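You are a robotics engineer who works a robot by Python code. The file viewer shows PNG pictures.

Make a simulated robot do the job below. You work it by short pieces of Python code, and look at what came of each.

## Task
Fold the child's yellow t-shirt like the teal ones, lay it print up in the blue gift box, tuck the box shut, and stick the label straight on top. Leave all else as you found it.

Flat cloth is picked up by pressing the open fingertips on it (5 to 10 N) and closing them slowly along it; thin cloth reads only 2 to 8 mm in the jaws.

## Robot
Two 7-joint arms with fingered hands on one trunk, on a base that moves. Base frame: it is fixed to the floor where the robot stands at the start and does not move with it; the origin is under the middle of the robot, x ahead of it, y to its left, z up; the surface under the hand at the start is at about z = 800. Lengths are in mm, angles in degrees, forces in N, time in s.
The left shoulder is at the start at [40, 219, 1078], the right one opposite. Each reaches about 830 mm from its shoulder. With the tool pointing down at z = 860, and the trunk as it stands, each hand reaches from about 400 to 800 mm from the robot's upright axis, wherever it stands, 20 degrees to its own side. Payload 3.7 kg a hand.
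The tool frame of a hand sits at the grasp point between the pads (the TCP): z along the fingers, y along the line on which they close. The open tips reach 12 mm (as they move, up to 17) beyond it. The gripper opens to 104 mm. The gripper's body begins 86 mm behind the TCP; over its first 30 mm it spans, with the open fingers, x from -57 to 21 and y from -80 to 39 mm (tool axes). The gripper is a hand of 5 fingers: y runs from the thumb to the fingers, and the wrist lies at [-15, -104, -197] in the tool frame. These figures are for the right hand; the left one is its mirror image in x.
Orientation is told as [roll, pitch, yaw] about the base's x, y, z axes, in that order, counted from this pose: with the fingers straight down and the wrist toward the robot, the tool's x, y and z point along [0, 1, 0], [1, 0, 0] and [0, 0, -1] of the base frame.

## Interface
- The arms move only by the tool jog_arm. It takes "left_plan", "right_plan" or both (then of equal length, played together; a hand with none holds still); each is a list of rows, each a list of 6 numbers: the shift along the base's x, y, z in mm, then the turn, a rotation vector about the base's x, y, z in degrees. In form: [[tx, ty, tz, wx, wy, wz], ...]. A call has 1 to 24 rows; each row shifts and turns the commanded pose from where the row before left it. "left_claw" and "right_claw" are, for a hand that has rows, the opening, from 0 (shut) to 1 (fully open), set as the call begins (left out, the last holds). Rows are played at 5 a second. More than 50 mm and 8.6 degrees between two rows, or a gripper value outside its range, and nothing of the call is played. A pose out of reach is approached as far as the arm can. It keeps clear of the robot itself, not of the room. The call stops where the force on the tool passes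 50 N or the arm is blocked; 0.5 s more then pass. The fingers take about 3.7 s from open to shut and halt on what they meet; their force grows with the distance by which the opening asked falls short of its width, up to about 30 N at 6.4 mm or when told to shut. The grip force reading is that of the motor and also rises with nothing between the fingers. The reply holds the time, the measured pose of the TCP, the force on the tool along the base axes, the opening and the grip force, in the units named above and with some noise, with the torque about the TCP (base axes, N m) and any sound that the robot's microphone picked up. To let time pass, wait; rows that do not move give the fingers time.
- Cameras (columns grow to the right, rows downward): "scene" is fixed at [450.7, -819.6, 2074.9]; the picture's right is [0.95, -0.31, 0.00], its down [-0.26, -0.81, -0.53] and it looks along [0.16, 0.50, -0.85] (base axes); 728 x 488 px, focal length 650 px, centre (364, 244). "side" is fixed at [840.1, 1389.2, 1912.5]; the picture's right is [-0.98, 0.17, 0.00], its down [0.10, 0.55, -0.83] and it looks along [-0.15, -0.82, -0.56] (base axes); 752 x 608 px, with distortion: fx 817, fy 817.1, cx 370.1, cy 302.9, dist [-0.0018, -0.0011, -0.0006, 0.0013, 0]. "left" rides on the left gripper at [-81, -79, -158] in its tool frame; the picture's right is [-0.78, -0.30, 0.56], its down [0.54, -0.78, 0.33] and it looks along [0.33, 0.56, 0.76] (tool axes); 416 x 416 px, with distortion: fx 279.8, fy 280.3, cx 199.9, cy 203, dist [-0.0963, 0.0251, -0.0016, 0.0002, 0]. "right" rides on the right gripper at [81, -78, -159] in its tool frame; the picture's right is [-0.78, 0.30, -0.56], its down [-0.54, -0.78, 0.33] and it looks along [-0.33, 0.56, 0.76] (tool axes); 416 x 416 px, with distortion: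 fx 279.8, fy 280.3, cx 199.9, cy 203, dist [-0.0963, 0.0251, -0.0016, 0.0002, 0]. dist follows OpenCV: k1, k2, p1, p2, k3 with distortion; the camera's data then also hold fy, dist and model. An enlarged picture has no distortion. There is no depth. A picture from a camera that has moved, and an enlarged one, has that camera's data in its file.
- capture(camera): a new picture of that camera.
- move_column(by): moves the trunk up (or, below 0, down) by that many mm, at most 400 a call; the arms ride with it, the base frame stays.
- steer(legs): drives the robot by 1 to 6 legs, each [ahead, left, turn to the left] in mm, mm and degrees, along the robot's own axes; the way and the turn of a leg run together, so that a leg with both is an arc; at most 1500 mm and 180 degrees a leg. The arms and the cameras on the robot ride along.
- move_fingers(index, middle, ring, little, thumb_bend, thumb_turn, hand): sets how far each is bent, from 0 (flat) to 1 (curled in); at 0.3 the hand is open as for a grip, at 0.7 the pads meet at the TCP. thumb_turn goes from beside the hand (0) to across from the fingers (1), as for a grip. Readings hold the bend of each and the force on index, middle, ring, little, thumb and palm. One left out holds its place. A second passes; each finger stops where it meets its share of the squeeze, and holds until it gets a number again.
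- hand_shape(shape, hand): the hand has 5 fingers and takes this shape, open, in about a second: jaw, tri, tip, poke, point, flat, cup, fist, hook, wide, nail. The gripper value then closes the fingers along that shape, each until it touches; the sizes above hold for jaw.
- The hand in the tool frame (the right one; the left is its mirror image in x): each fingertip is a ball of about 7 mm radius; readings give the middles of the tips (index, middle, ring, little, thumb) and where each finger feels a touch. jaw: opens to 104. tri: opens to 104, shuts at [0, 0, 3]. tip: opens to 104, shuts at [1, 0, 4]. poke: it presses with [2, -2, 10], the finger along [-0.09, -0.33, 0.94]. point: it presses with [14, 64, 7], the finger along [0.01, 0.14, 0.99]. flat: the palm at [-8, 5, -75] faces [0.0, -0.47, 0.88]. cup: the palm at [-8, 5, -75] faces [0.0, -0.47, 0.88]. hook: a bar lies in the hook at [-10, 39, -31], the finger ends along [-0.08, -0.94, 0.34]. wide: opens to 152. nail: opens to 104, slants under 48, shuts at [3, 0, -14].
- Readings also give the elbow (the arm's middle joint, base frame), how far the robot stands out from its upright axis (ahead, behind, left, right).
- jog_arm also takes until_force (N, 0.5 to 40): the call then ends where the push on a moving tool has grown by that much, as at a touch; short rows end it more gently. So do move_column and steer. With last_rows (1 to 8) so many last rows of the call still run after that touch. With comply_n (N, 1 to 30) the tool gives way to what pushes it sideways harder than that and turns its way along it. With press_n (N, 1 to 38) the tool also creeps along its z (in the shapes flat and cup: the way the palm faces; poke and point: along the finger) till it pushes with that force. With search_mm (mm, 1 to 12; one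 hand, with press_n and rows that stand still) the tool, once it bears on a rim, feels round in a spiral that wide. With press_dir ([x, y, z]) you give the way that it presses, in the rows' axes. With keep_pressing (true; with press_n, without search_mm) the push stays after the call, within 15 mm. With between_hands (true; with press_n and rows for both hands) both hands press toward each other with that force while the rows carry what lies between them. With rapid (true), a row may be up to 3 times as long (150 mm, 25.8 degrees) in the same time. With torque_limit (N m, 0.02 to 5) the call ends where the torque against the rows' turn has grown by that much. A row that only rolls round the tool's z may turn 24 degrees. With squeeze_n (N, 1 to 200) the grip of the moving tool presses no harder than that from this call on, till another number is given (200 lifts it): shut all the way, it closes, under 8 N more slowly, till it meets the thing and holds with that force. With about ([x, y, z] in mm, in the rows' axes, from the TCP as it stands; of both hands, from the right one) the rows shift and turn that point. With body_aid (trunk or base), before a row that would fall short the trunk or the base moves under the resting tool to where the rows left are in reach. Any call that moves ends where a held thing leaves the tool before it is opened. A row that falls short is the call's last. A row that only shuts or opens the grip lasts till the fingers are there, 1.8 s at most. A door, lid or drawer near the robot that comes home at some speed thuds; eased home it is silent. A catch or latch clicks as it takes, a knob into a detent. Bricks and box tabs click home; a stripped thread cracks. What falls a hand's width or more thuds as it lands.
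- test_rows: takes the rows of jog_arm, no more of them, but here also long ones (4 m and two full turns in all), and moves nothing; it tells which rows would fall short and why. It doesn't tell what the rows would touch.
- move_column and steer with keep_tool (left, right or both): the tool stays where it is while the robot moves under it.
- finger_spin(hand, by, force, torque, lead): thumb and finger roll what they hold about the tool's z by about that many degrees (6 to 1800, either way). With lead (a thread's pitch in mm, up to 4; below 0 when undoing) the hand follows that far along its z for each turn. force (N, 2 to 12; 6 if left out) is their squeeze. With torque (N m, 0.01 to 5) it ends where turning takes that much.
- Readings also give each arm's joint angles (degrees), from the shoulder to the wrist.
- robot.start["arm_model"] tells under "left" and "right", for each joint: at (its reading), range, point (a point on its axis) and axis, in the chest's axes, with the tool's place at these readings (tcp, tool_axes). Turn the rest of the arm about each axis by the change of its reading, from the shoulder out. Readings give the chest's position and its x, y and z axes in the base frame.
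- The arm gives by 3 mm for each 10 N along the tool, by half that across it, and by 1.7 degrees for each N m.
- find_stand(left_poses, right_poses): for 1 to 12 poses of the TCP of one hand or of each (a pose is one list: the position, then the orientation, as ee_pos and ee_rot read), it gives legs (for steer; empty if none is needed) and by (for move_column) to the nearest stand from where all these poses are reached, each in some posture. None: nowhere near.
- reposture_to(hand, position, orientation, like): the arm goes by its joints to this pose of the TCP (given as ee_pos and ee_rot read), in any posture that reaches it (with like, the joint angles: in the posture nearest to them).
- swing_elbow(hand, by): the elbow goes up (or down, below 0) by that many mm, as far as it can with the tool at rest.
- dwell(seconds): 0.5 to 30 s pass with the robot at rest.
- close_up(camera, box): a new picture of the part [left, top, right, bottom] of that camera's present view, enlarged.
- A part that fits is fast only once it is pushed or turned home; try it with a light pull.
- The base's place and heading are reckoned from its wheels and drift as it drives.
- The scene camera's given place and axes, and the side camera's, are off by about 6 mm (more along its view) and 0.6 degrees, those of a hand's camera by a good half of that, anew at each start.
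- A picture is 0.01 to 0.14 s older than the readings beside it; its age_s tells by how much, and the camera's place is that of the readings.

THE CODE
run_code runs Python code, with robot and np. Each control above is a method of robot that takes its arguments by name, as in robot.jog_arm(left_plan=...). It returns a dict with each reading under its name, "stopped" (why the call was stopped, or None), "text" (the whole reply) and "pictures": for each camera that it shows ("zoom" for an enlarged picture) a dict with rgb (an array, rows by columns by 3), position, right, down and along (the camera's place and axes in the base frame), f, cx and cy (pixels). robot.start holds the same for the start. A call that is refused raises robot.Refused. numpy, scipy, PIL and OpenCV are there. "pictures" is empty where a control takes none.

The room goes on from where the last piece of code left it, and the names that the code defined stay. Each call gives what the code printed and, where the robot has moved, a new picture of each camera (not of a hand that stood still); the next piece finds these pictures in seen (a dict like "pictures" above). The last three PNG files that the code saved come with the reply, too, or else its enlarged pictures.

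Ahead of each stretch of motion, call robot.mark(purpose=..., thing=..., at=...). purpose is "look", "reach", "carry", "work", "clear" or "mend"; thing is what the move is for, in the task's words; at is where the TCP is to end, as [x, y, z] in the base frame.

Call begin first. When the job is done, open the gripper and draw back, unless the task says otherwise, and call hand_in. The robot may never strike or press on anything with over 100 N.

Request:
begin()

```text
The code runs in /workdir/runs/start0.
time: 0.0
left_ee_pos: [533.2, 255.5, 1021.6]
left_ee_rot: [-0.1, -0.3, -0.2]
left_force: [0.0, 0.0, 0.0]
left_wrist_torque: [0.0, 0.0, 0.0]
left_gripper_width: 103.8
left_grip_force: 0.1
left_shape: jaw
left_bend: [0.3, 0.3, 0.3, 0.3, 0.3, 0.97]
left_finger forces: [0.1, 0.0, 0.0, 0.1, 0.0, 0.0]
left_fingertips: [[-5.9, 58.0, 3.4], [10.9, 58.9, 4.2], [27.8, 60.6, -0.3], [42.3, 56.7, -19.1], [0.0, -59.0, 2.4]]
left_joint angles: [80.9, 49.0, -49.7, 102.6, 62.6, -97.3, 41.0]
left_elbow: [259.0, 449.2, 1056.2]
right_ee_pos: [524.2, -105.1, 998.7]
right_ee_rot: [0.2, -0.3, -0.4]
right_force: [0.0, 0.0, 0.0]
right_wrist_torque: [0.0, 0.0, 0.0]
right_gripper_width: 103.8
right_grip_force: 0.0
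right_shape: jaw
right_bend: [0.3, 0.3, 0.3, 0.3, 0.3, 0.97]
right_finger forces: [0.0, 0.1, 0.1, 0.1, 0.0, 0.0]
right_fingertips: [[6.0, 58.5, 3.6], [-11.2, 58.4, 3.8], [-28.1, 60.1, 0.1], [-43.1, 56.8, -19.3], [0.5, -58.9, 1.4]]
right_joint angles: [86.3, 31.1, -62.6, 104.3, -122.9, 100.7, -118.0]
right_elbow: [320.8, -368.0, 1069.8]
trunk travel left (down, up): [-316.0, 156.0]
robot x, y, heading: [0.3, 0.3, -0.3]
stands out: [610.0, 390.0, 530.0, 440.0]
chest position: [2.2, 0.6, 1077.8]
chest axes: [[1.0, 0.0, -0.0022], [0.0, 1.0, -0.0007], [0.0022, 0.0007, 1.0]]
at 0 s; pictures: scene, right, left, side
```

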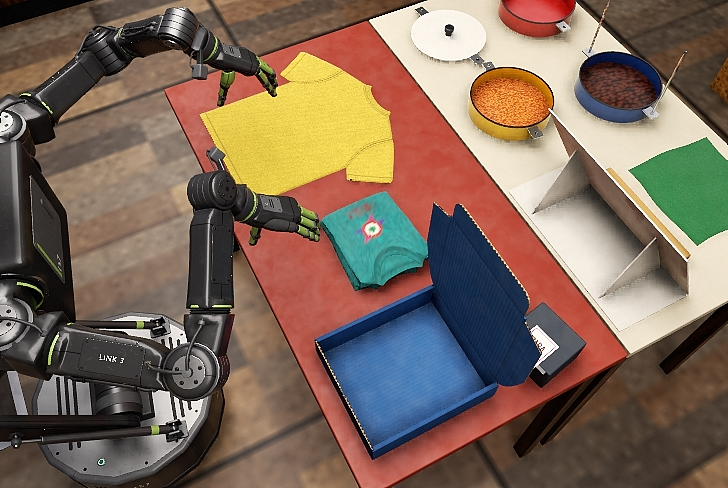

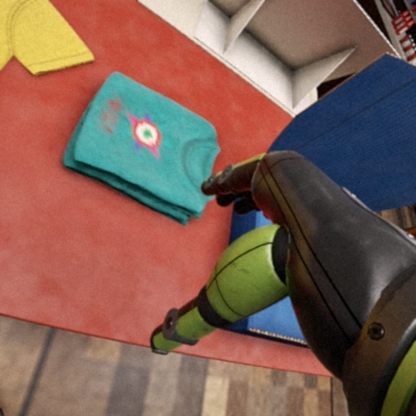

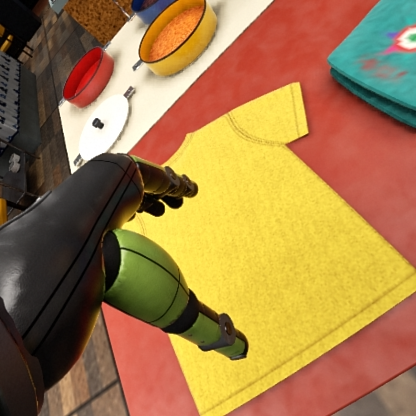

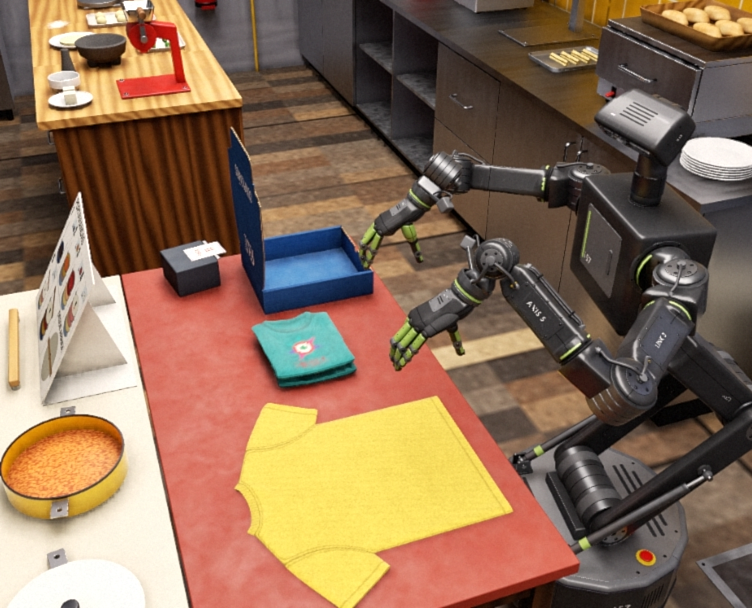

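```python
import os, json
from PIL import Image
print(robot.start.keys())
print(robot.start['arm_model'])
for k,v in robot.start['pictures'].items():
    print(k,{a:b for a,b in v.items() if a!='rgb'})
a=robot.close_up(camera='scene',box=[300,180,600,480])
b=robot.close_up(camera='scene',box=[310,180,440,300])
c=robot.close_up(camera='side',box=[150,110,390,330])
print(a['text'])
```

```text
dict_keys(['stopped', 'text', 'time', 'left_ee_pos', 'left_ee_rot', 'left_force', 'left_wrist_torque', 'left_gripper_width', 'left_grip_force', 'left_shape', 'left_bend', 'left_finger forces', 'left_fingertips', 'left_joint angles', 'left_elbow', 'right_ee_pos', 'right_ee_rot', 'right_force', 'right_wrist_torque', 'right_gripper_width', 'right_grip_force', 'right_shape', 'right_bend', 'right_finger forces', 'right_fingertips', 'right_joint angles', 'right_elbow', 'trunk travel left (down, up)', 'robot x, y, heading', 'stands out', 'chest position', 'chest axes', 'pictures', 'arm_model'])
{'left': {'at': [80.92, 49.03, -49.7, 102.55, 62.57, -97.35, 41.0], 'range': [[-66.0, 170.0], [-23.0, 147.0], [-147.0, 147.0], [2.0, 144.0], [-164.0, 164.0], [-115.0, 115.0], [-172.0, 172.0]], 'point': [[37.6, 149.9, 0.8], [37.6, 218.4, 0.8], [99.3, 290.3, -8.8], [256.5, 447.9, -20.4], [320.1, 399.3, 32.3], [422.1, 269.4, 143.4], [455.7, 269.3, 99.8]], 'axis': [[0.0, -1.0, -0.0007], [0.1556, -0.0007, 0.9878], [-0.6477, -0.7551, 0.1015], [0.3637, -0.4235, -0.8297], [-0.5127, 0.6526, -0.5579], [-0.5228, -0.7528, -0.4001], [-0.6099, 0.0023, 0.7925]], 'slides': [False, False, False, False, False, False, False], 'tcp': [528.5, 254.0, -52.8], 'tool_axes': [[0.0037, 1.0, -0.0001], [0.9999, -0.0037, 0.0102], [0.0102, -0.0001, -0.9999]]}, 'right': {'at': [86.33, 31.07, -62.55, 104.32, -122.9, 100.68, -118.01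], 'range': [[-66.0, 170.0], [-23.0, 147.0], [-147.0, 147.0], [2.0, 144.0], [-164.0, 164.0], [-115.0, 115.0], [-172.0, 172.0]], 'point': [[37.6, -151.4, 0.6], [37.6, -219.9, 0.5], [119.0, -269.0, -4.5], [318.5, -368.3, -7.7], [361.8, -293.6, 33.9], [413.3, -121.7, 119.9], [446.8, -121.7, 76.3]], 'axis': [[0.0, -1.0, -0.0007], [-0.0618, 0.0007, -0.9981], [0.8549, -0.516, -0.0533], [-0.1826, -0.3955, 0.9002], [0.259, 0.8639, 0.432], [-0.6971, 0.4768, -0.5354], [0.6089, -0.0004, -0.7932]], 'slides': [False, False, False, False, False, False, False], 'tcp': [519.6, -106.5, -76.4], 'tool_axes': [[0.0068, 1.0, 0.0046], [0.9999, -0.0068, 0.0089], [0.009, 0.0046, -0.9999]]}}
scene {'position': array([ 450.7, -819.6, 2074.9]), 'right': array([ 0.9508, -0.3098,  0.    ]), 'down': array([-0.2634, -0.8085, -0.5263]), 'along': array([ 0.163 ,  0.5004, -0.8503]), 'f': 649.5, 'cx': 364.0, 'cy': 244.0, 'age_s': 0.027}
right {'position': array([ 445.5,  -25.5, 1157.4]), 'right': array([ 0.2879, -0.7802,  0.5554]), 'down': array([-0.7794, -0.5279, -0.3376]), 'along': array([ 0.5564, -0.3357, -0.76  ]), 'f': 279.8, 'cx': 199.9, 'cy': 203.0, 'fy': 280.3, 'dist': array([-0.0963,  0.0251, -0.0016,  0.0002,  0.    ]), 'model': 'radial', 'age_s': 0.042}
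left {'position': array([ 453.2,  174. , 1179.9]), 'right': array([-0.2964, -0.7756, -0.5572]), 'down': array([-0.7727,  0.5376, -0.3375]), 'along': array([ 0.5614,  0.3306, -0.7587]), 'f': 279.8, 'cx': 199.9, 'cy': 203.0, 'fy': 280.3, 'dist': array([-0.0963,  0.0251, -0.0016,  0.0002,  0.    ]), 'model': 'radial', 'age_s': 0.052}
side {'position': array([ 840.1, 1389.2, 1912.5]), 'right': array([-0.9846,  0.1747,  0.    ]), 'down': array([ 0.0971,  0.547 , -0.8315]), 'along': array([-0.1453, -0.8187, -0.5556]), 'f': 817.0, 'cx': 370.1, 'cy': 302.9, 'fy': 817.1, 'dist': array([-0.0018, -0.0011, -0.0006,  0.0013,  0.    ]), 'model': 'radial', 'age_s': 0.04}
1.63 times; it has an f, cx and cy of its own
at 0 s; pictures: 002_zoom.png, 003_zoom.png, 004_zoom.png
```

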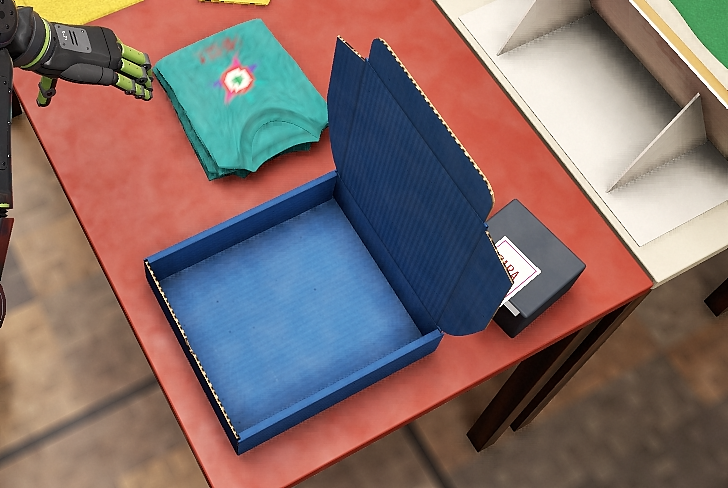

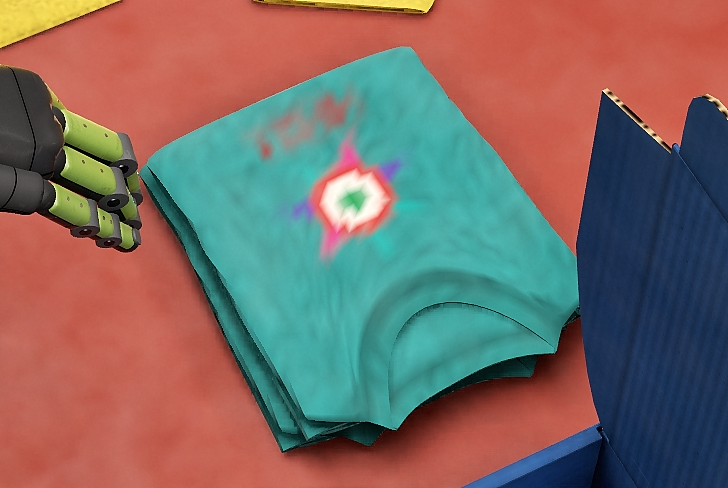

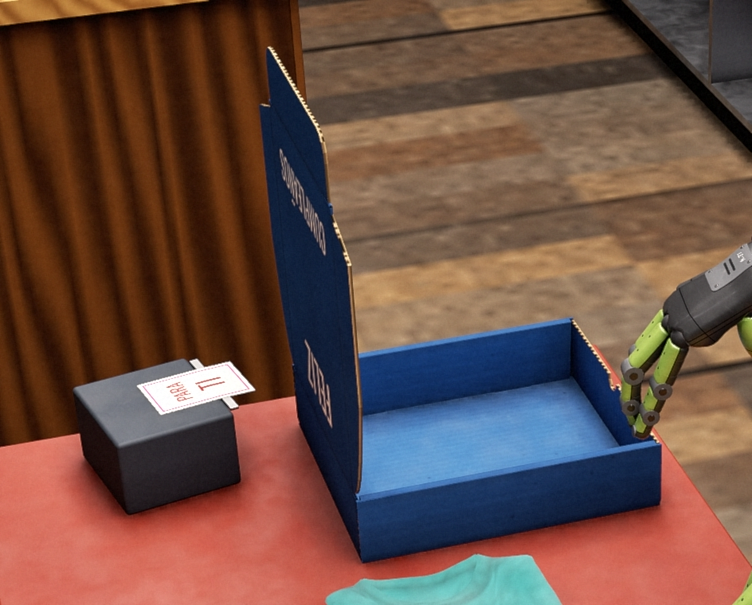

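```python
Z={}
Z['lid_s']=robot.close_up(camera='scene',box=[400,195,600,400])['pictures']['zoom']
Z['lab']=robot.close_up(camera='side',box=[155,215,250,305])['pictures']['zoom']
Z['teal']=robot.close_up(camera='side',box=[240,295,370,400])['pictures']['zoom']
```

```text
at 0 s; pictures: 005_zoom.png, 006_zoom.png, 007_zoom.png
```

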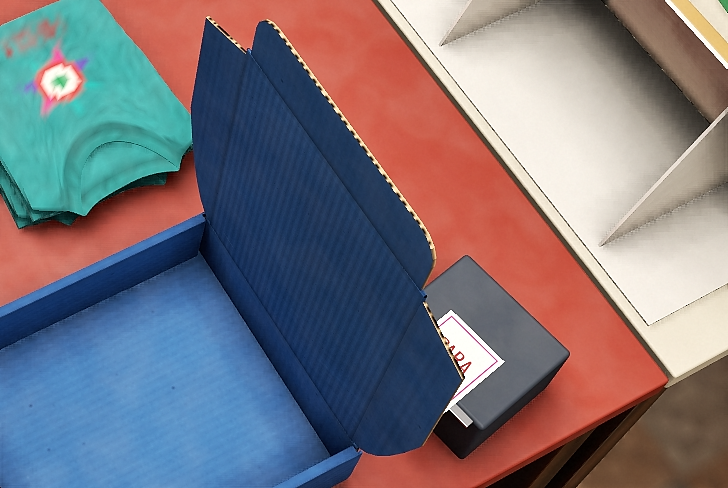

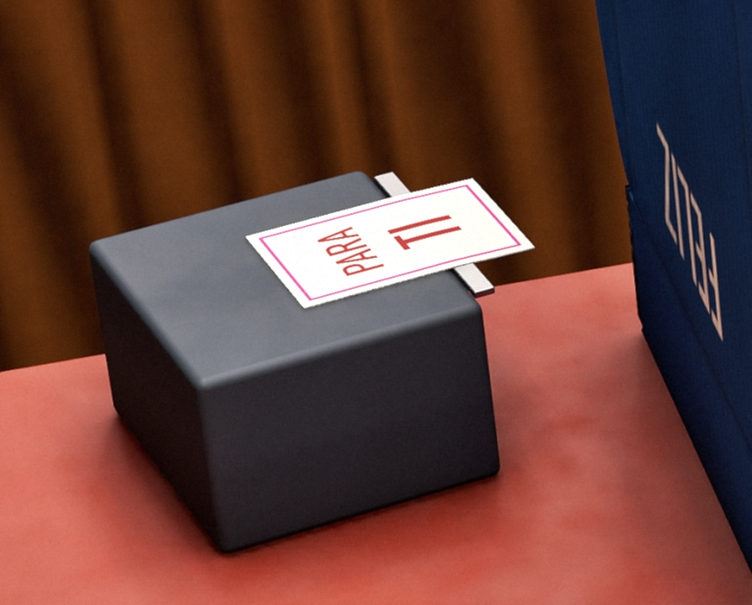

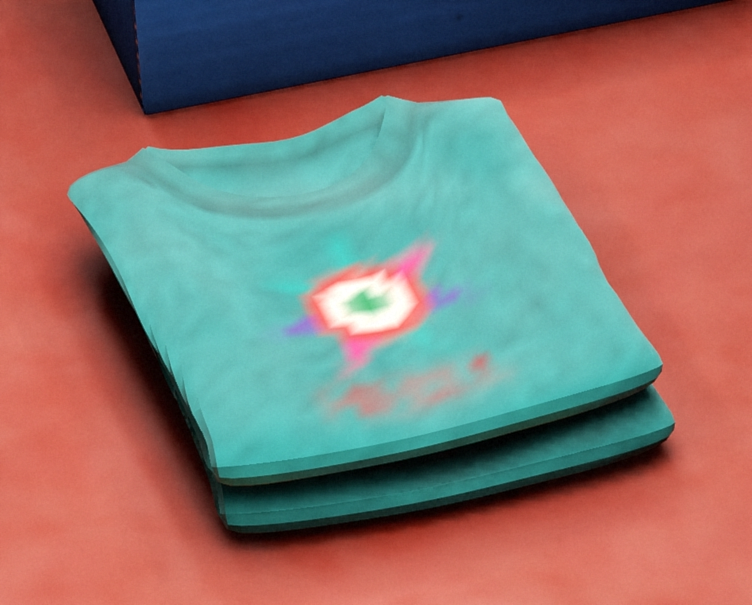

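```python
Z['sh_side']=robot.close_up(camera='side',box=[220,370,520,608])['pictures']['zoom']
Z['sh_sc']=robot.close_up(camera='scene',box=[185,40,415,210])['pictures']['zoom']
Z['box_sc']=robot.close_up(camera='scene',box=[305,320,445,470])['pictures']['zoom']
for k,v in Z.items(): print(k,{a:b for a,b in v.items() if a!='rgb'}, v['rgb'].shape)
```

```text
lid_s {'position': array([ 450.7, -819.6, 2074.9]), 'right': array([ 0.9508, -0.3098,  0.    ]), 'down': array([-0.2634, -0.8085, -0.5263]), 'along': array([ 0.163 ,  0.5004, -0.8503]), 'f': 1546.2, 'cx': 40.3, 'cy': 116.6, 'age_s': 0.027} (488, 728, 3)
lab {'position': array([ 840.1, 1389.2, 1912.5]), 'right': array([-0.9846,  0.1747,  0.    ]), 'down': array([ 0.0971,  0.547 , -0.8315]), 'along': array([-0.1453, -0.8187, -0.5556]), 'f': 5495.3, 'cx': 1504.4, 'cy': 591.1, 'age_s': 0.04} (605, 752, 3)
teal {'position': array([ 840.1, 1389.2, 1912.5]), 'right': array([-0.9846,  0.1747,  0.    ]), 'down': array([ 0.0971,  0.547 , -0.8315]), 'along': array([-0.1453, -0.8187, -0.5556]), 'f': 4707.8, 'cx': 751.3, 'cy': 45.4, 'age_s': 0.04} (605, 752, 3)
sh_side {'position': array([ 840.1, 1389.2, 1912.5]), 'right': array([-0.9846,  0.1747,  0.    ]), 'down': array([ 0.0971,  0.547 , -0.8315]), 'along': array([-0.1453, -0.8187, -0.5556]), 'f': 2045.9, 'cx': 376.7, 'cy': -163.9, 'age_s': 0.04} (605, 752, 3)
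sh_sc {'position': array([ 450.7, -819.6, 2074.9]), 'right': array([ 0.9508, -0.3098,  0.    ]), 'down': array([-0.2634, -0.8085, -0.5263]), 'along': array([ 0.163 ,  0.5004, -0.8503]), 'f': 1864.6, 'cx': 547.7, 'cy': 585.6, 'age_s': 0.027} (488, 728, 3)
box_sc {'position': array([ 450.7, -819.6, 2074.9]), 'right': array([ 0.9508, -0.3098,  0.    ]), 'down': array([-0.2634, -0.8085, -0.5263]), 'along': array([ 0.163 ,  0.5004, -0.8503]), 'f': 2113.2, 'cx': 328.2, 'cy': -247.3, 'age_s': 0.027} (488, 728, 3)
at 0 s; pictures: 008_zoom.png, 009_zoom.png, 010_zoom.png
```

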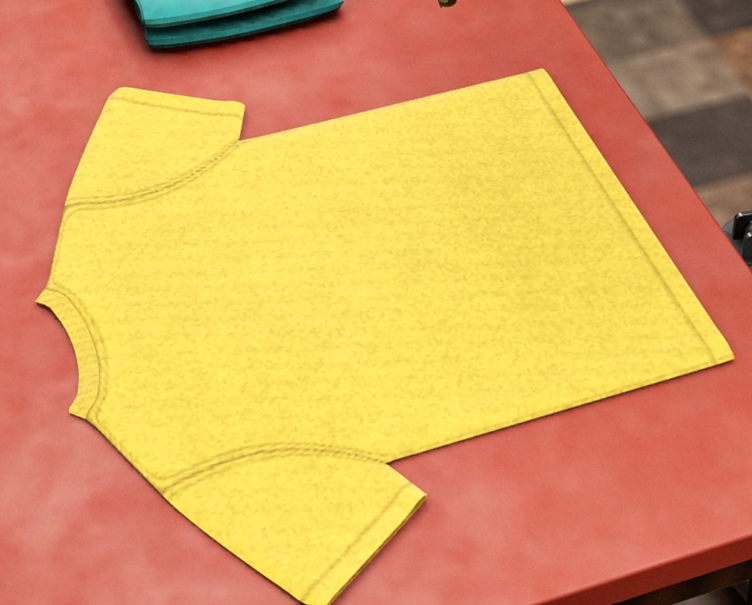

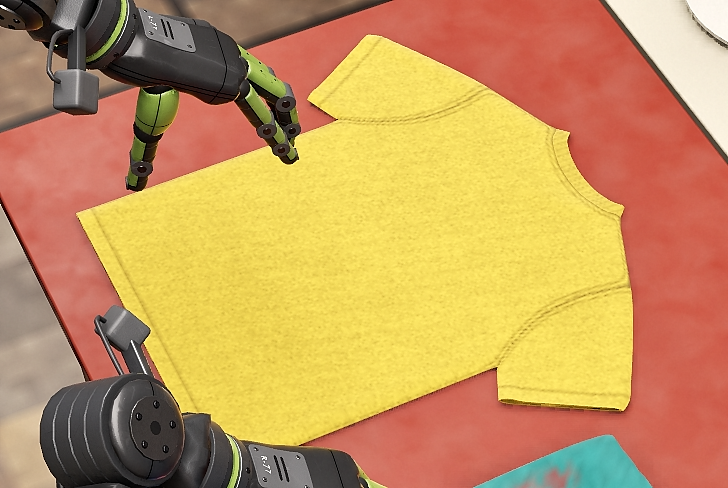

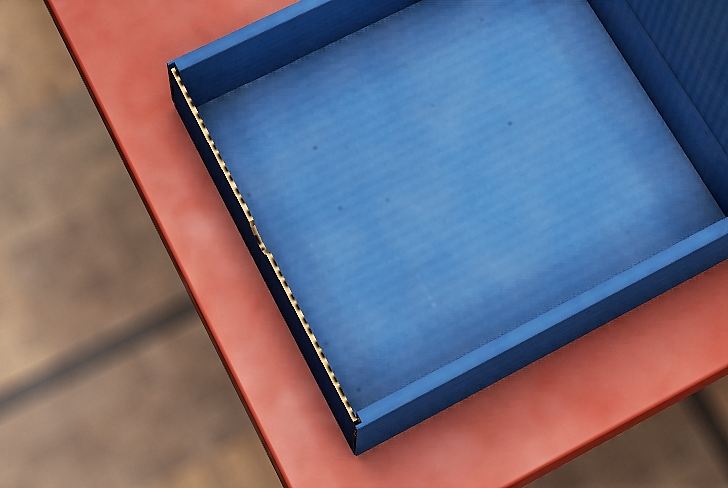

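```python
import cv2
np.set_printoptions(precision=1,suppress=True,linewidth=160)
def ray(P,u,v):
    f=P['f']; fy=P.get('fy',f)
    if 'dist' in P and P['dist'] is not None:
        K=np.array([[f,0,P['cx']],[0,fy,P['cy']],[0,0,1.]])
        x,y=cv2.undistortPoints(np.array([[[u,v]]],float),K,np.array(P['dist'],float))[0,0]
    else:
        x=(u-P['cx'])/f; y=(v-P['cy'])/fy
    d=np.array(P['along'])+x*np.array(P['right'])+y*np.array(P['down'])
    return np.array(P['position'],float), d/np.linalg.norm(d)
def onz(P,u,v,z):
    o,d=ray(P,u,v); return o+d*(z-o[2])/d[2]
def tri(*obs):
    A=np.zeros((3,3));b=np.zeros(3);R=[]
    for P,u,v in obs:
        o,d=ray(P,u,v);M=np.eye(3)-np.outer(d,d);A+=M;b+=M@o;R.append((o,M))
    p=np.linalg.solve(A,b)
    return p,[round(float(np.linalg.norm(M@(p-o))),1) for o,M in R]
def proj(P,p):
    q=np.array(p,float)-np.array(P['position']); x=q@P['right'];y=q@P['down'];z=q@P['along']
    x/=z;y/=z
    if 'dist' in P and P['dist'] is not None:
        k1,k2,p1,p2,k3=P['dist'];r=x*x+y*y;g=1+k1*r+k2*r*r+k3*r**3
        x,y=x*g+2*p1*x*y+p2*(r+2*x*x),y*g+p1*(r+2*y*y)+2*p2*x*y
    return np.array([P['cx']+P['f']*x,P['cy']+P.get('fy',P['f'])*y])
Z['box1']=a['pictures']['zoom'];Z['teal_sc']=b['pictures']['zoom'];Z['box_side']=c['pictures']['zoom']
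S0=robot.start['pictures']
pairs={'hemL':((77,212),(734,358)),'pitL':((338,121),(387,462)),'slL_low':((307,99),(426,494)),'shL':((487,88),(163,496)),'colL':((569,132),(69,411)),'colR':((624,206),(36,301)),'shR':((629,287),(64,207)),'slR_top':((627,409),(118,88)),'slR_low':((498,402),(244,103)),'pitR':((497,366),(240,140))}
for k,(p,q) in pairs.items():
    print(k,*tri((Z['sh_sc'],*p),(Z['sh_side'],*q)),onz(Z['sh_sc'],*p,802),onz(Z['sh_side'],*q,802))
print('hemR',onz(Z['sh_side'],544,69,802),'slL_top',onz(Z['sh_sc'],372,35,802))
print('teal')
for k,(p,q) in {'a':((143,170),(661,368)),'b':((410,47),(217,470)),'c':((394,429),(386,96)),'d':((556,351),(147,148)),'e':((305,420),(499,99)),'f':((579,306),(69,191)),'logo':((352,200),(368,299))}.items():
    print(k,*tri((Z['teal_sc'],*p),(Z['teal'],*q)))
print('box')
for k,(p,q) in {'frontL_top':((146,261),(660,443)),'frontR_top':((239,440),(572,319)),'backL_top':((337,172),(358,497)),'flapL_tip':((338,36),(351,265)),'lidL_corner':((367,60),(333,222)),'flapR_tip':((513,283),(261,105))}.items():
    print(k,*tri((Z['box1'],*p),(Z['box_side'],*q)))
print(onz(Z['box1'],239,455,800),onz(Z['box_side'],362,562,800),onz(Z['box_side'],660,505,800))
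print('label')
for k,(p,q) in {'farL':((452,310),(305,307)),'farR':((503,361),(246,236)),'blk_farL':((468,255),(203,385)),'blk_farR':((570,353),(91,243))}.items():
    print(k,*tri((Z['lid_s'],*p),(Z['lab'],*q)))
```

```text
hemL [412.3 448.1 798.6] [3.3, 3.3] [409.3 446.  802. ] [417.  450.9 802. ]
pitL [670.5 491.7 794.3] [3.2, 3.2] [666.1 484.3 802. ] [674.8 497.4 802. ]
slL_low [649.7 525.1 798.2] [3.9, 3.9] [645.3 521.9 802. ] [654.2 527.5 802. ]
shL [820.7 492.3 792.5] [4.4, 4.4] [813.5 482.7 802. ] [825.1 498.8 802. ]
colL [877.9 410.8 793.6] [4.9, 4.9] [870.  402.7 802. ] [882.4 416.6 802. ]
colR [896.3 304.5 794.4] [5.1, 5.1] [888.4 297.7 802. ] [900.8 310.1 802. ]
shR [869.7 210.5 794.7] [6.6, 6.6] [860.5 204.6 802. ] [875.9 216.  802. ]
slR_top [820.3  80.1 797.3] [5.0, 5.0] [813.9  77.  802. ] [825.2  83.8 802. ]
slR_low [718.5 119.4 799.5] [6.5, 6.5] [711.5 118.2 802. ] [725.1 120.5 802. ]
pitR [728.3 159.5 796.5] [4.9, 4.9] [722.2 155.8 802. ] [733.7 164.2 802. ]
hemR [473.3 121.8 802. ] slL_top [727.6 587.8 802. ]
teal
a [620.7   1.4 827.8] [7.5, 7.5]
b [791.5  35.9 829.4] [6.2, 6.2]
c [ 702.5 -198.7  826.1] [7.3, 7.3]
d [ 801.8 -179.6  825. ] [6.7, 6.7]
e [ 658.1 -181.5  831.2] [7.3, 7.3]
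f [ 829.6 -155.8  823. ] [11.6, 11.6]
logo [725.7 -56.  831. ] [6.7, 6.7]
box
frontL_top [ 527.1 -294.2  862.6] [6.5, 6.5]
frontR_top [ 569.2 -536.2  862.8] [8.2, 8.2]
backL_top [ 798.  -250.3  862.3] [7.4, 7.4]
flapL_tip [ 791.  -204.2 1107.2] [5.3, 5.3]
lidL_corner [ 802.6 -253.3 1122.1] [3.6, 3.6]
flapR_tip [ 848.4 -532.5 1106.7] [7.3, 7.3]
[ 561.3 -536.6  800. ] [ 806.7 -245.7  800. ] [ 534.4 -289.9  800. ]
label
farL [ 963.3 -403.4  870.9] [8.3, 8.3]
farR [ 984.3 -458.8  871.1] [9.4, 9.4]
blk_farL [1000.3 -359.1  867.9] [7.7, 7.7]
blk_farR [1042.4 -468.7  868. ] [9.2, 9.2]
at 0 s; pictures: none, as the robot has not moved
```

```python
Z['L0']=robot.close_up(camera='left',box=[0,0,416,416])['pictures']['zoom']
Z['R0']=robot.close_up(camera='right',box=[0,0,416,416])['pictures']['zoom']
for k in ['L0','R0']:
    v=Z[k];print(k,{a:b for a,b in v.items() if a!='rgb'}, v['rgb'].shape)
def save(P,name,scale=2,box=None,marks=(),grid=0):
    im=P['rgb'] if isinstance(P,dict) else P
    x0,y0=0,0
    if box: x0,y0,x1,y1=box; im=im[y0:y1,x0:x1]
    im=cv2.resize(np.ascontiguousarray(im),None,fx=scale,fy=scale,interpolation=cv2.INTER_CUBIC)
    if grid:
        h,w=im.shape[:2]
        for gx in range((x0//grid+1)*grid,int(x0+w/scale),grid):
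            X=int((gx-x0+.5)*scale); cv2.line(im,(X,0),(X,8),(255,255,255),1); cv2.putText(im,str(gx),(X-10,20),0,0.35,(255,255,255),1)
        for gy in range((y0//grid+1)*grid,int(y0+h/scale),grid):
            Y=int((gy-y0+.5)*scale); cv2.line(im,(0,Y),(8,Y),(255,255,255),1); cv2.putText(im,str(gy),(10,Y+4),0,0.35,(255,255,255),1)
    for m in marks:
        u,v=proj(P,m); cv2.drawMarker(im,(int((u-x0+.5)*scale),int((v-y0+.5)*scale)),(255,0,255),cv2.MARKER_CROSS,9,1)
    Image.fromarray(im).save(name)
save(S0['left'],'a.png',2); save(S0['right'],'b.png',2)
```

```text
L0 {'position': array([ 453.2,  174. , 1179.9]), 'right': array([-0.3, -0.8, -0.6]), 'down': array([-0.8,  0.5, -0.3]), 'along': array([ 0.6,  0.3, -0.8]), 'f': 255.4, 'cx': 199.6, 'cy': 201.4, 'age_s': 0.052} (416, 416, 3)
R0 {'position': array([ 445.5,  -25.5, 1157.4]), 'right': array([ 0.3, -0.8,  0.6]), 'down': array([-0.8, -0.5, -0.3]), 'along': array([ 0.6, -0.3, -0.8]), 'f': 255.4, 'cx': 199.6, 'cy': 201.4, 'age_s': 0.042} (416, 416, 3)
at 0 s; pictures: a.png, b.png
```

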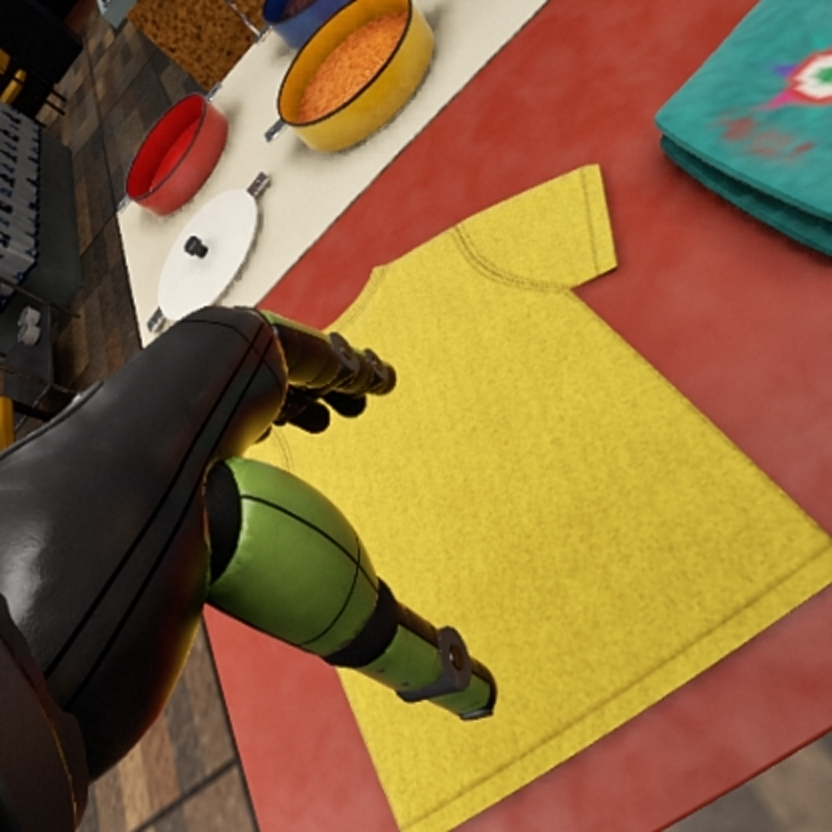

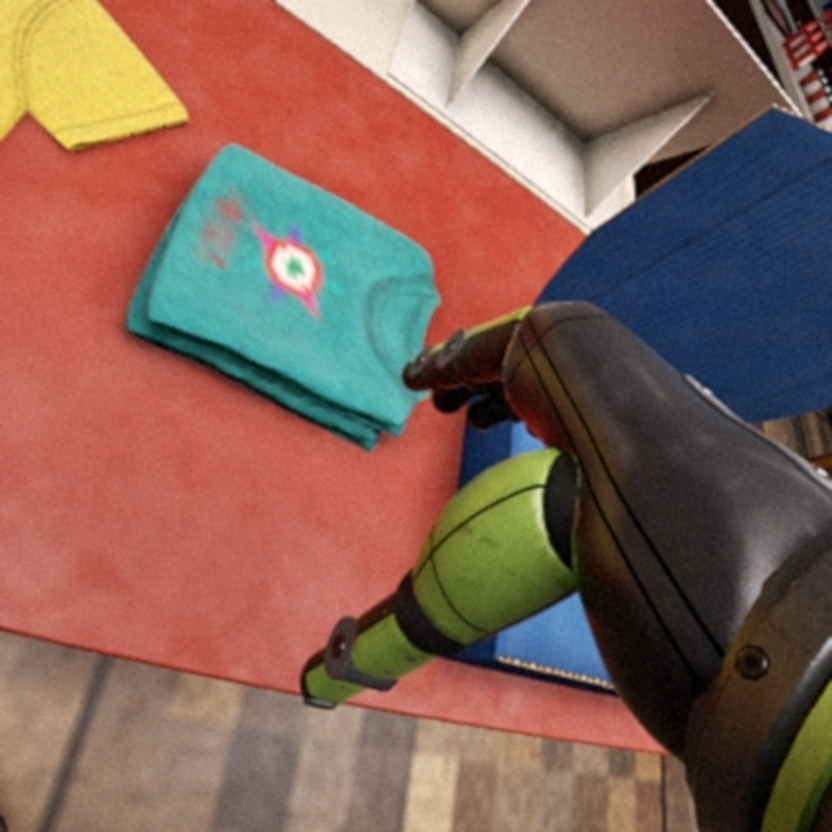

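```python
from scipy.spatial.transform import Rotation as Rot
from scipy.optimize import least_squares
R0m=np.array([[0,1,0],[1,0,0],[0,0,-1.]]).T
def Rtool(rpy): return Rot.from_euler('xyz',rpy,degrees=True).as_matrix()@R0m
def tips(r,h): return np.array(r[h+'_ee_pos'])+np.array(r[h+'_fingertips'])@Rtool(r[h+'_ee_rot']).T
st=robot.start
print(tips(st,'left'));print(tips(st,'right'))
Z['hl_side']=robot.close_up(camera='side',box=[350,190,490,380])['pictures']['zoom']
Z['hl_sc']=robot.close_up(camera='scene',box=[200,40,300,120])['pictures']['zoom']
Z['hr_sc']=robot.close_up(camera='scene',box=[235,185,335,260])['pictures']['zoom']
T=list(tips(st,'left'))+list(tips(st,'right'))
save(Z['hl_side'],'a.png',1.5,marks=T);save(Z['hl_sc'],'b.png',1,marks=T);save(Z['hr_sc'],'c.png',1,marks=T)
```

```text
[[ 591.2  249.4 1018.5]
 [ 592.2  266.2 1017.7]
 [ 593.9  283.1 1022.2]
 [ 589.9  297.6 1040.9]
 [ 474.2  255.7 1018.9]]
[[ 582.8  -99.5  995.4]
 [ 582.5 -116.7  995.2]
 [ 584.1 -133.6  998.8]
 [ 580.6 -148.7 1018.1]
 [ 465.3 -104.2  997. ]]
at 0 s; pictures: a.png, b.png, c.png
```

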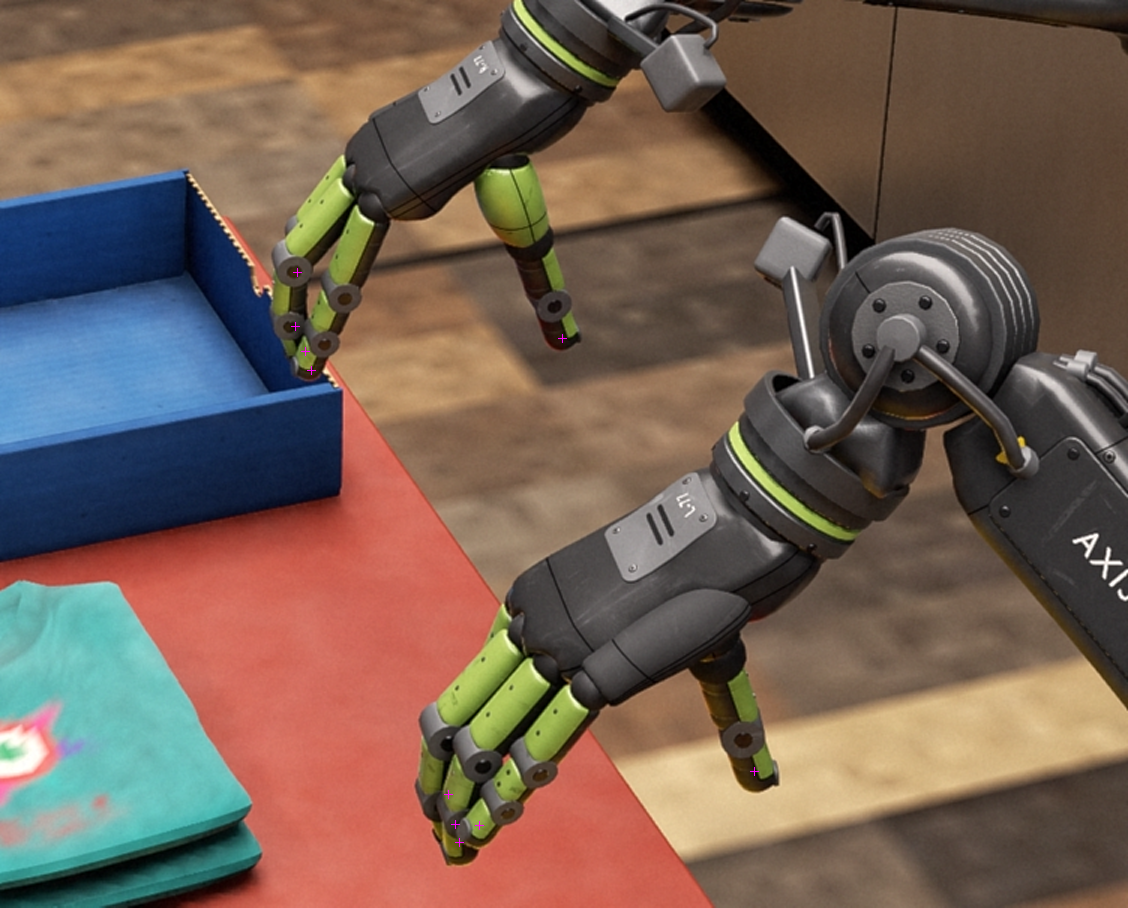

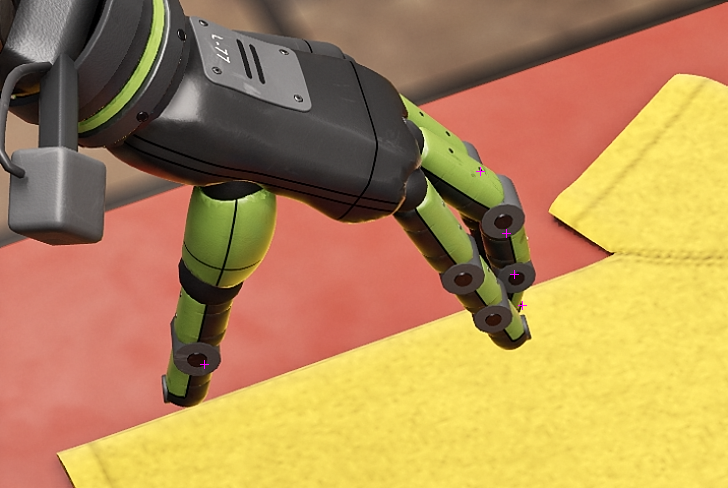

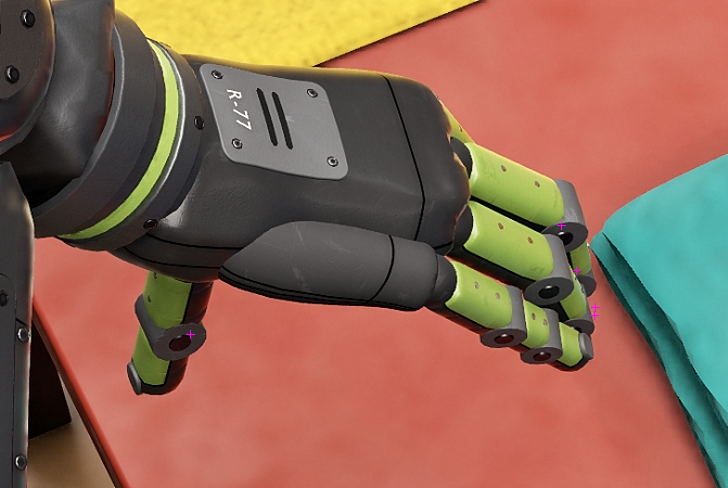

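```python
obs=[]  # (cam, P, u,v, name)
def add(cam,P,name,u,v,s=1.0): obs.append((cam,P,name,(u+.5)/s-.5,(v+.5)/s-.5))
for k,(p,q) in pairs.items():
    add('scene',Z['sh_sc'],k,*p);add('side',Z['sh_side'],k,*q)
for k,(p,q) in {'ta':((143,170),(661,368)),'tb':((410,47),(217,470)),'tc':((394,429),(386,96)),'td':((556,351),(147,148)),'logo':((352,200),(368,299))}.items():
    add('scene',Z['teal_sc'],k,*p);add('side',Z['teal'],k,*q)
for k,(p,q) in {'frontL_top':((146,261),(660,443)),'frontR_top':((239,440),(572,319)),'backL_top':((337,172),(358,497)),'flapL_tip':((338,36),(351,265)),'flapR_tip':((513,283),(261,105))}.items():
    add('scene',Z['box1'],k,*p);add('side',Z['box_side'],k,*q)
for k,(p,q) in {'farL':((452,310),(305,307)),'farR':((503,361),(246,236)),'blk_farL':((468,255),(203,385)),'blk_farR':((570,353),(91,243))}.items():
    add('scene',Z['lid_s'],k,*p);add('side',Z['lab'],k,*q)
for k,p in {'colR':(374,268),'shR':(453,228),'slR_top':(598,164),'slR_low':(616,266),'pitR':(571,290),'hemL':(402,831),'tb':(656,120),'logo':(826,78)}.items(): add('left',S0['left'],k,*p,2)
for k,p in {'slR_top':(187,118),'slR_low':(68,148),'pitR':(27,111),'logo':(295,267),'tb':(232,144),'ta':(150,318)}.items(): add('right',S0['right'],k,*p,2)
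known={'Lth':tips(st,'left')[4],'Lin':tips(st,'left')[0],'Rth':tips(st,'right')[4],'Rin':tips(st,'right')[0],'Rli':tips(st,'right')[3]}
add('scene',Z['hl_sc'],'Lth',186,387);add('scene',Z['hl_sc'],'Lin',509,331);add('scene',Z['hr_sc'],'Rth',159,372);add('scene',Z['hr_sc'],'Rli',570,350)
add('side',Z['hl_side'],'Rth',562,335,1.5);add('side',Z['hl_side'],'Rin',310,366,1.5);add('side',Z['hl_side'],'Lth',753,774,1.5)
cams=['scene','side','left','right']
names=sorted(set(o[2] for o in obs))
def corr(P,c):
    Q=dict(P);R=Rot.from_rotvec(np.radians(c[3:])).as_matrix()
    Q['position']=np.array(P['position'])+c[:3]
    for k in('right','down','along'):Q[k]=R@np.array(P[k])
    return Q
x0=[np.zeros(24)]
for n in names:
    x0.append(known[n] if n in known else tri(*[(o[1],o[3],o[4]) for o in obs if o[2]==n])[0])
x0=np.concatenate(x0)
def res(x):
    C={c:x[6*i:6*i+6] for i,c in enumerate(cams)};X={n:x[24+3*i:27+3*i] for i,n in enumerate(names)}
    r=[]
    for c,P,n,u,v in obs:
        o,d=ray(corr(P,C[c]),u,v);q=X[n]-o;r+=list((q-d*(q@d))/1.3)
    for c in cams:
        s=(6,.5) if c in('scene','side') else (4,.4)
        r+=list(C[c][:3]/s[0])+list(C[c][3:]/s[1])
    for n in known:r+=list((X[n]-known[n])/3)
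    zs=np.array([X[n][2] for n in pairs]); r+=list((zs-zs.mean())/1.5); r.append((zs.mean()-803)/4)
    return np.array(r)
sol=least_squares(res,x0,loss='soft_l1')
CC={c:sol.x[6*i:6*i+6] for i,c in enumerate(cams)};X={n:sol.x[24+3*i:27+3*i] for i,n in enumerate(names)}
np.set_printoptions(precision=2)
print(CC);np.set_printoptions(precision=1)
for n in names:print(n,X[n],X[n]-known[n] if n in known else '')
print(np.sqrt(np.mean(res(sol.x)**2)))
def sc(P):return corr(P,CC['scene'])
def sd(P):return corr(P,CC['side'])
```

```text
{'scene': array([ 1.37,  2.64, -1.36,  0.21, -0.71,  0.3 ]), 'side': array([ 3.89, -2.19, -0.84,  0.06,  0.01, -0.19]), 'left': array([-1.58, -0.4 ,  5.17,  0.03,  0.02,  0.4 ]), 'right': array([-3.8 , -0.17,  2.35,  0.06, -0.11,  0.13])}
Lin [ 592.6  249.4 1018.7] [ 1.4 -0.   0.2]
Lth [ 474.9  257.6 1017.3] [ 0.7  1.9 -1.6]
Rin [582.2 -99.3 995.2] [-0.5  0.2 -0.2]
Rli [ 581.5 -149.2 1017.9] [ 0.9 -0.5 -0.2]
Rth [ 464.2 -105.4  995.5] [-1.1 -1.2 -1.5]
backL_top [ 803.7 -241.3  868. ] 
blk_farL [1004.9 -349.4  875.5] 
blk_farR [1046.7 -458.6  875.8] 
colL [882.9 418.7 803.9] 
colR [901.2 313.5 804.1] 
farL [ 968.1 -393.7  877.9] 
farR [ 989.  -449.   878.3] 
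flapL_tip [ 795.4 -195.6 1111.3] 
flapR_tip [ 852.7 -523.8 1110.7] 
frontL_top [ 533.8 -286.1  865.6] 
frontR_top [ 575.9 -527.6  865.7] 
hemL [420.2 454.5 803.9] 
logo [731.8 -47.4 836.9] 
pitL [676.7 498.8 803.2] 
pitR [733.8 166.5 803.2] 
shL [825.9 499.8 803.1] 
shR [874.9 220.3 803.8] 
slL_low [655.8 532.  805.5] 
slR_low [724.9 128.1 805.6] 
slR_top [825.5  88.5 804.5] 
ta [628.4  10.3 833.6] 
tb [796.9  43.1 836.1] 
tc [ 708.8 -190.   831.4] 
td [ 807.6 -170.6  831.4] 
0.5376079095674918
at 0 s; pictures: none, as the robot has not moved
```

```python
def projN(P,pts):
    q=pts-np.array(P['position']); z=q@P['along']; x=(q@P['right'])/z;y=(q@P['down'])/z
    if 'dist' in P and P['dist'] is not None:
        k1,k2,p1,p2,k3=P['dist'];r=x*x+y*y;g=1+k1*r+k2*r*r+k3*r**3
        x,y=x*g+2*p1*x*y+p2*(r+2*x*x),y*g+p1*(r+2*y*y)+2*p2*x*y
    return P['cx']+P['f']*x,P['cy']+P.get('fy',P['f'])*y
def top(P,z,xr,yr,name=None,s=1.5,g=50,marks=()):
    # up = +x, left = +y
    xs=np.arange(xr[1],xr[0],-1/s);ys=np.arange(yr[1],yr[0],-1/s)
    Yg,Xg=np.meshgrid(ys,xs);pts=np.stack([Xg,Yg,np.full_like(Xg,z)],-1)
    u,v=projN(P,pts)
    im=cv2.remap(np.ascontiguousarray(P['rgb']),u.astype('f4'),v.astype('f4'),cv2.INTER_CUBIC)
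    if g:
        ov=im.copy()
        for gx in range(int(np.ceil(xr[0]/g))*g,int(xr[1]),g):
            r=int(round((xr[1]-gx)*s));cv2.line(ov,(0,r),(im.shape[1],r),(255,255,255),1)
        for gy in range(int(np.ceil(yr[0]/g))*g,int(yr[1]),g):
            c=int(round((yr[1]-gy)*s));cv2.line(ov,(c,0),(c,im.shape[0]),(255,255,255),1)
        im=cv2.addWeighted(ov,.3,im,.7,0)
        for gx in range(int(np.ceil(xr[0]/g))*g,int(xr[1]),g):
            cv2.putText(im,str(gx),(2,int((xr[1]-gx)*s)-2),0,.4,(255,255,255),1)
        for gy in range(int(np.ceil(yr[0]/g))*g,int(yr[1]),g):
            cv2.putText(im,str(gy),(int((yr[1]-gy)*s)+2,12),0,.4,(255,255,255),1)
    for m in marks: cv2.drawMarker(im,(int((yr[1]-m[1])*s),int((xr[1]-m[0])*s)),(255,0,255),cv2.MARKER_CROSS,9,1)
    if name: Image.fromarray(im).save(name)
    return im
top(sc(S0['scene']),803,(350,1150),(-650,700),'a.png',s=0.9,g=100)
top(sd(Z['sh_side']),803,(380,950),(50,650),'b.png',s=1.5)
top(sc(Z['teal_sc']),834,(590,880),(-230,80),'c.png',s=2.5)
print(onz(sd(Z['sh_side']),544,69,803.5),onz(sc(Z['sh_sc']),372,35,804))
print('table',onz(sc(S0['scene']),164,89,800),onz(sc(S0['scene']),369,19,800),onz(sc(S0['scene']),628,356,800),onz(sc(S0['scene']),360,487,800))
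```

```text
[474.2 126.3 803.5] [738.5 602.6 804. ]
table [342.6 577.3 800. ] [963.3 687.8 800. ] [1153.6 -488.   800. ] [ 537.9 -568.5  800. ]
at 0 s; pictures: a.png, b.png, c.png
```

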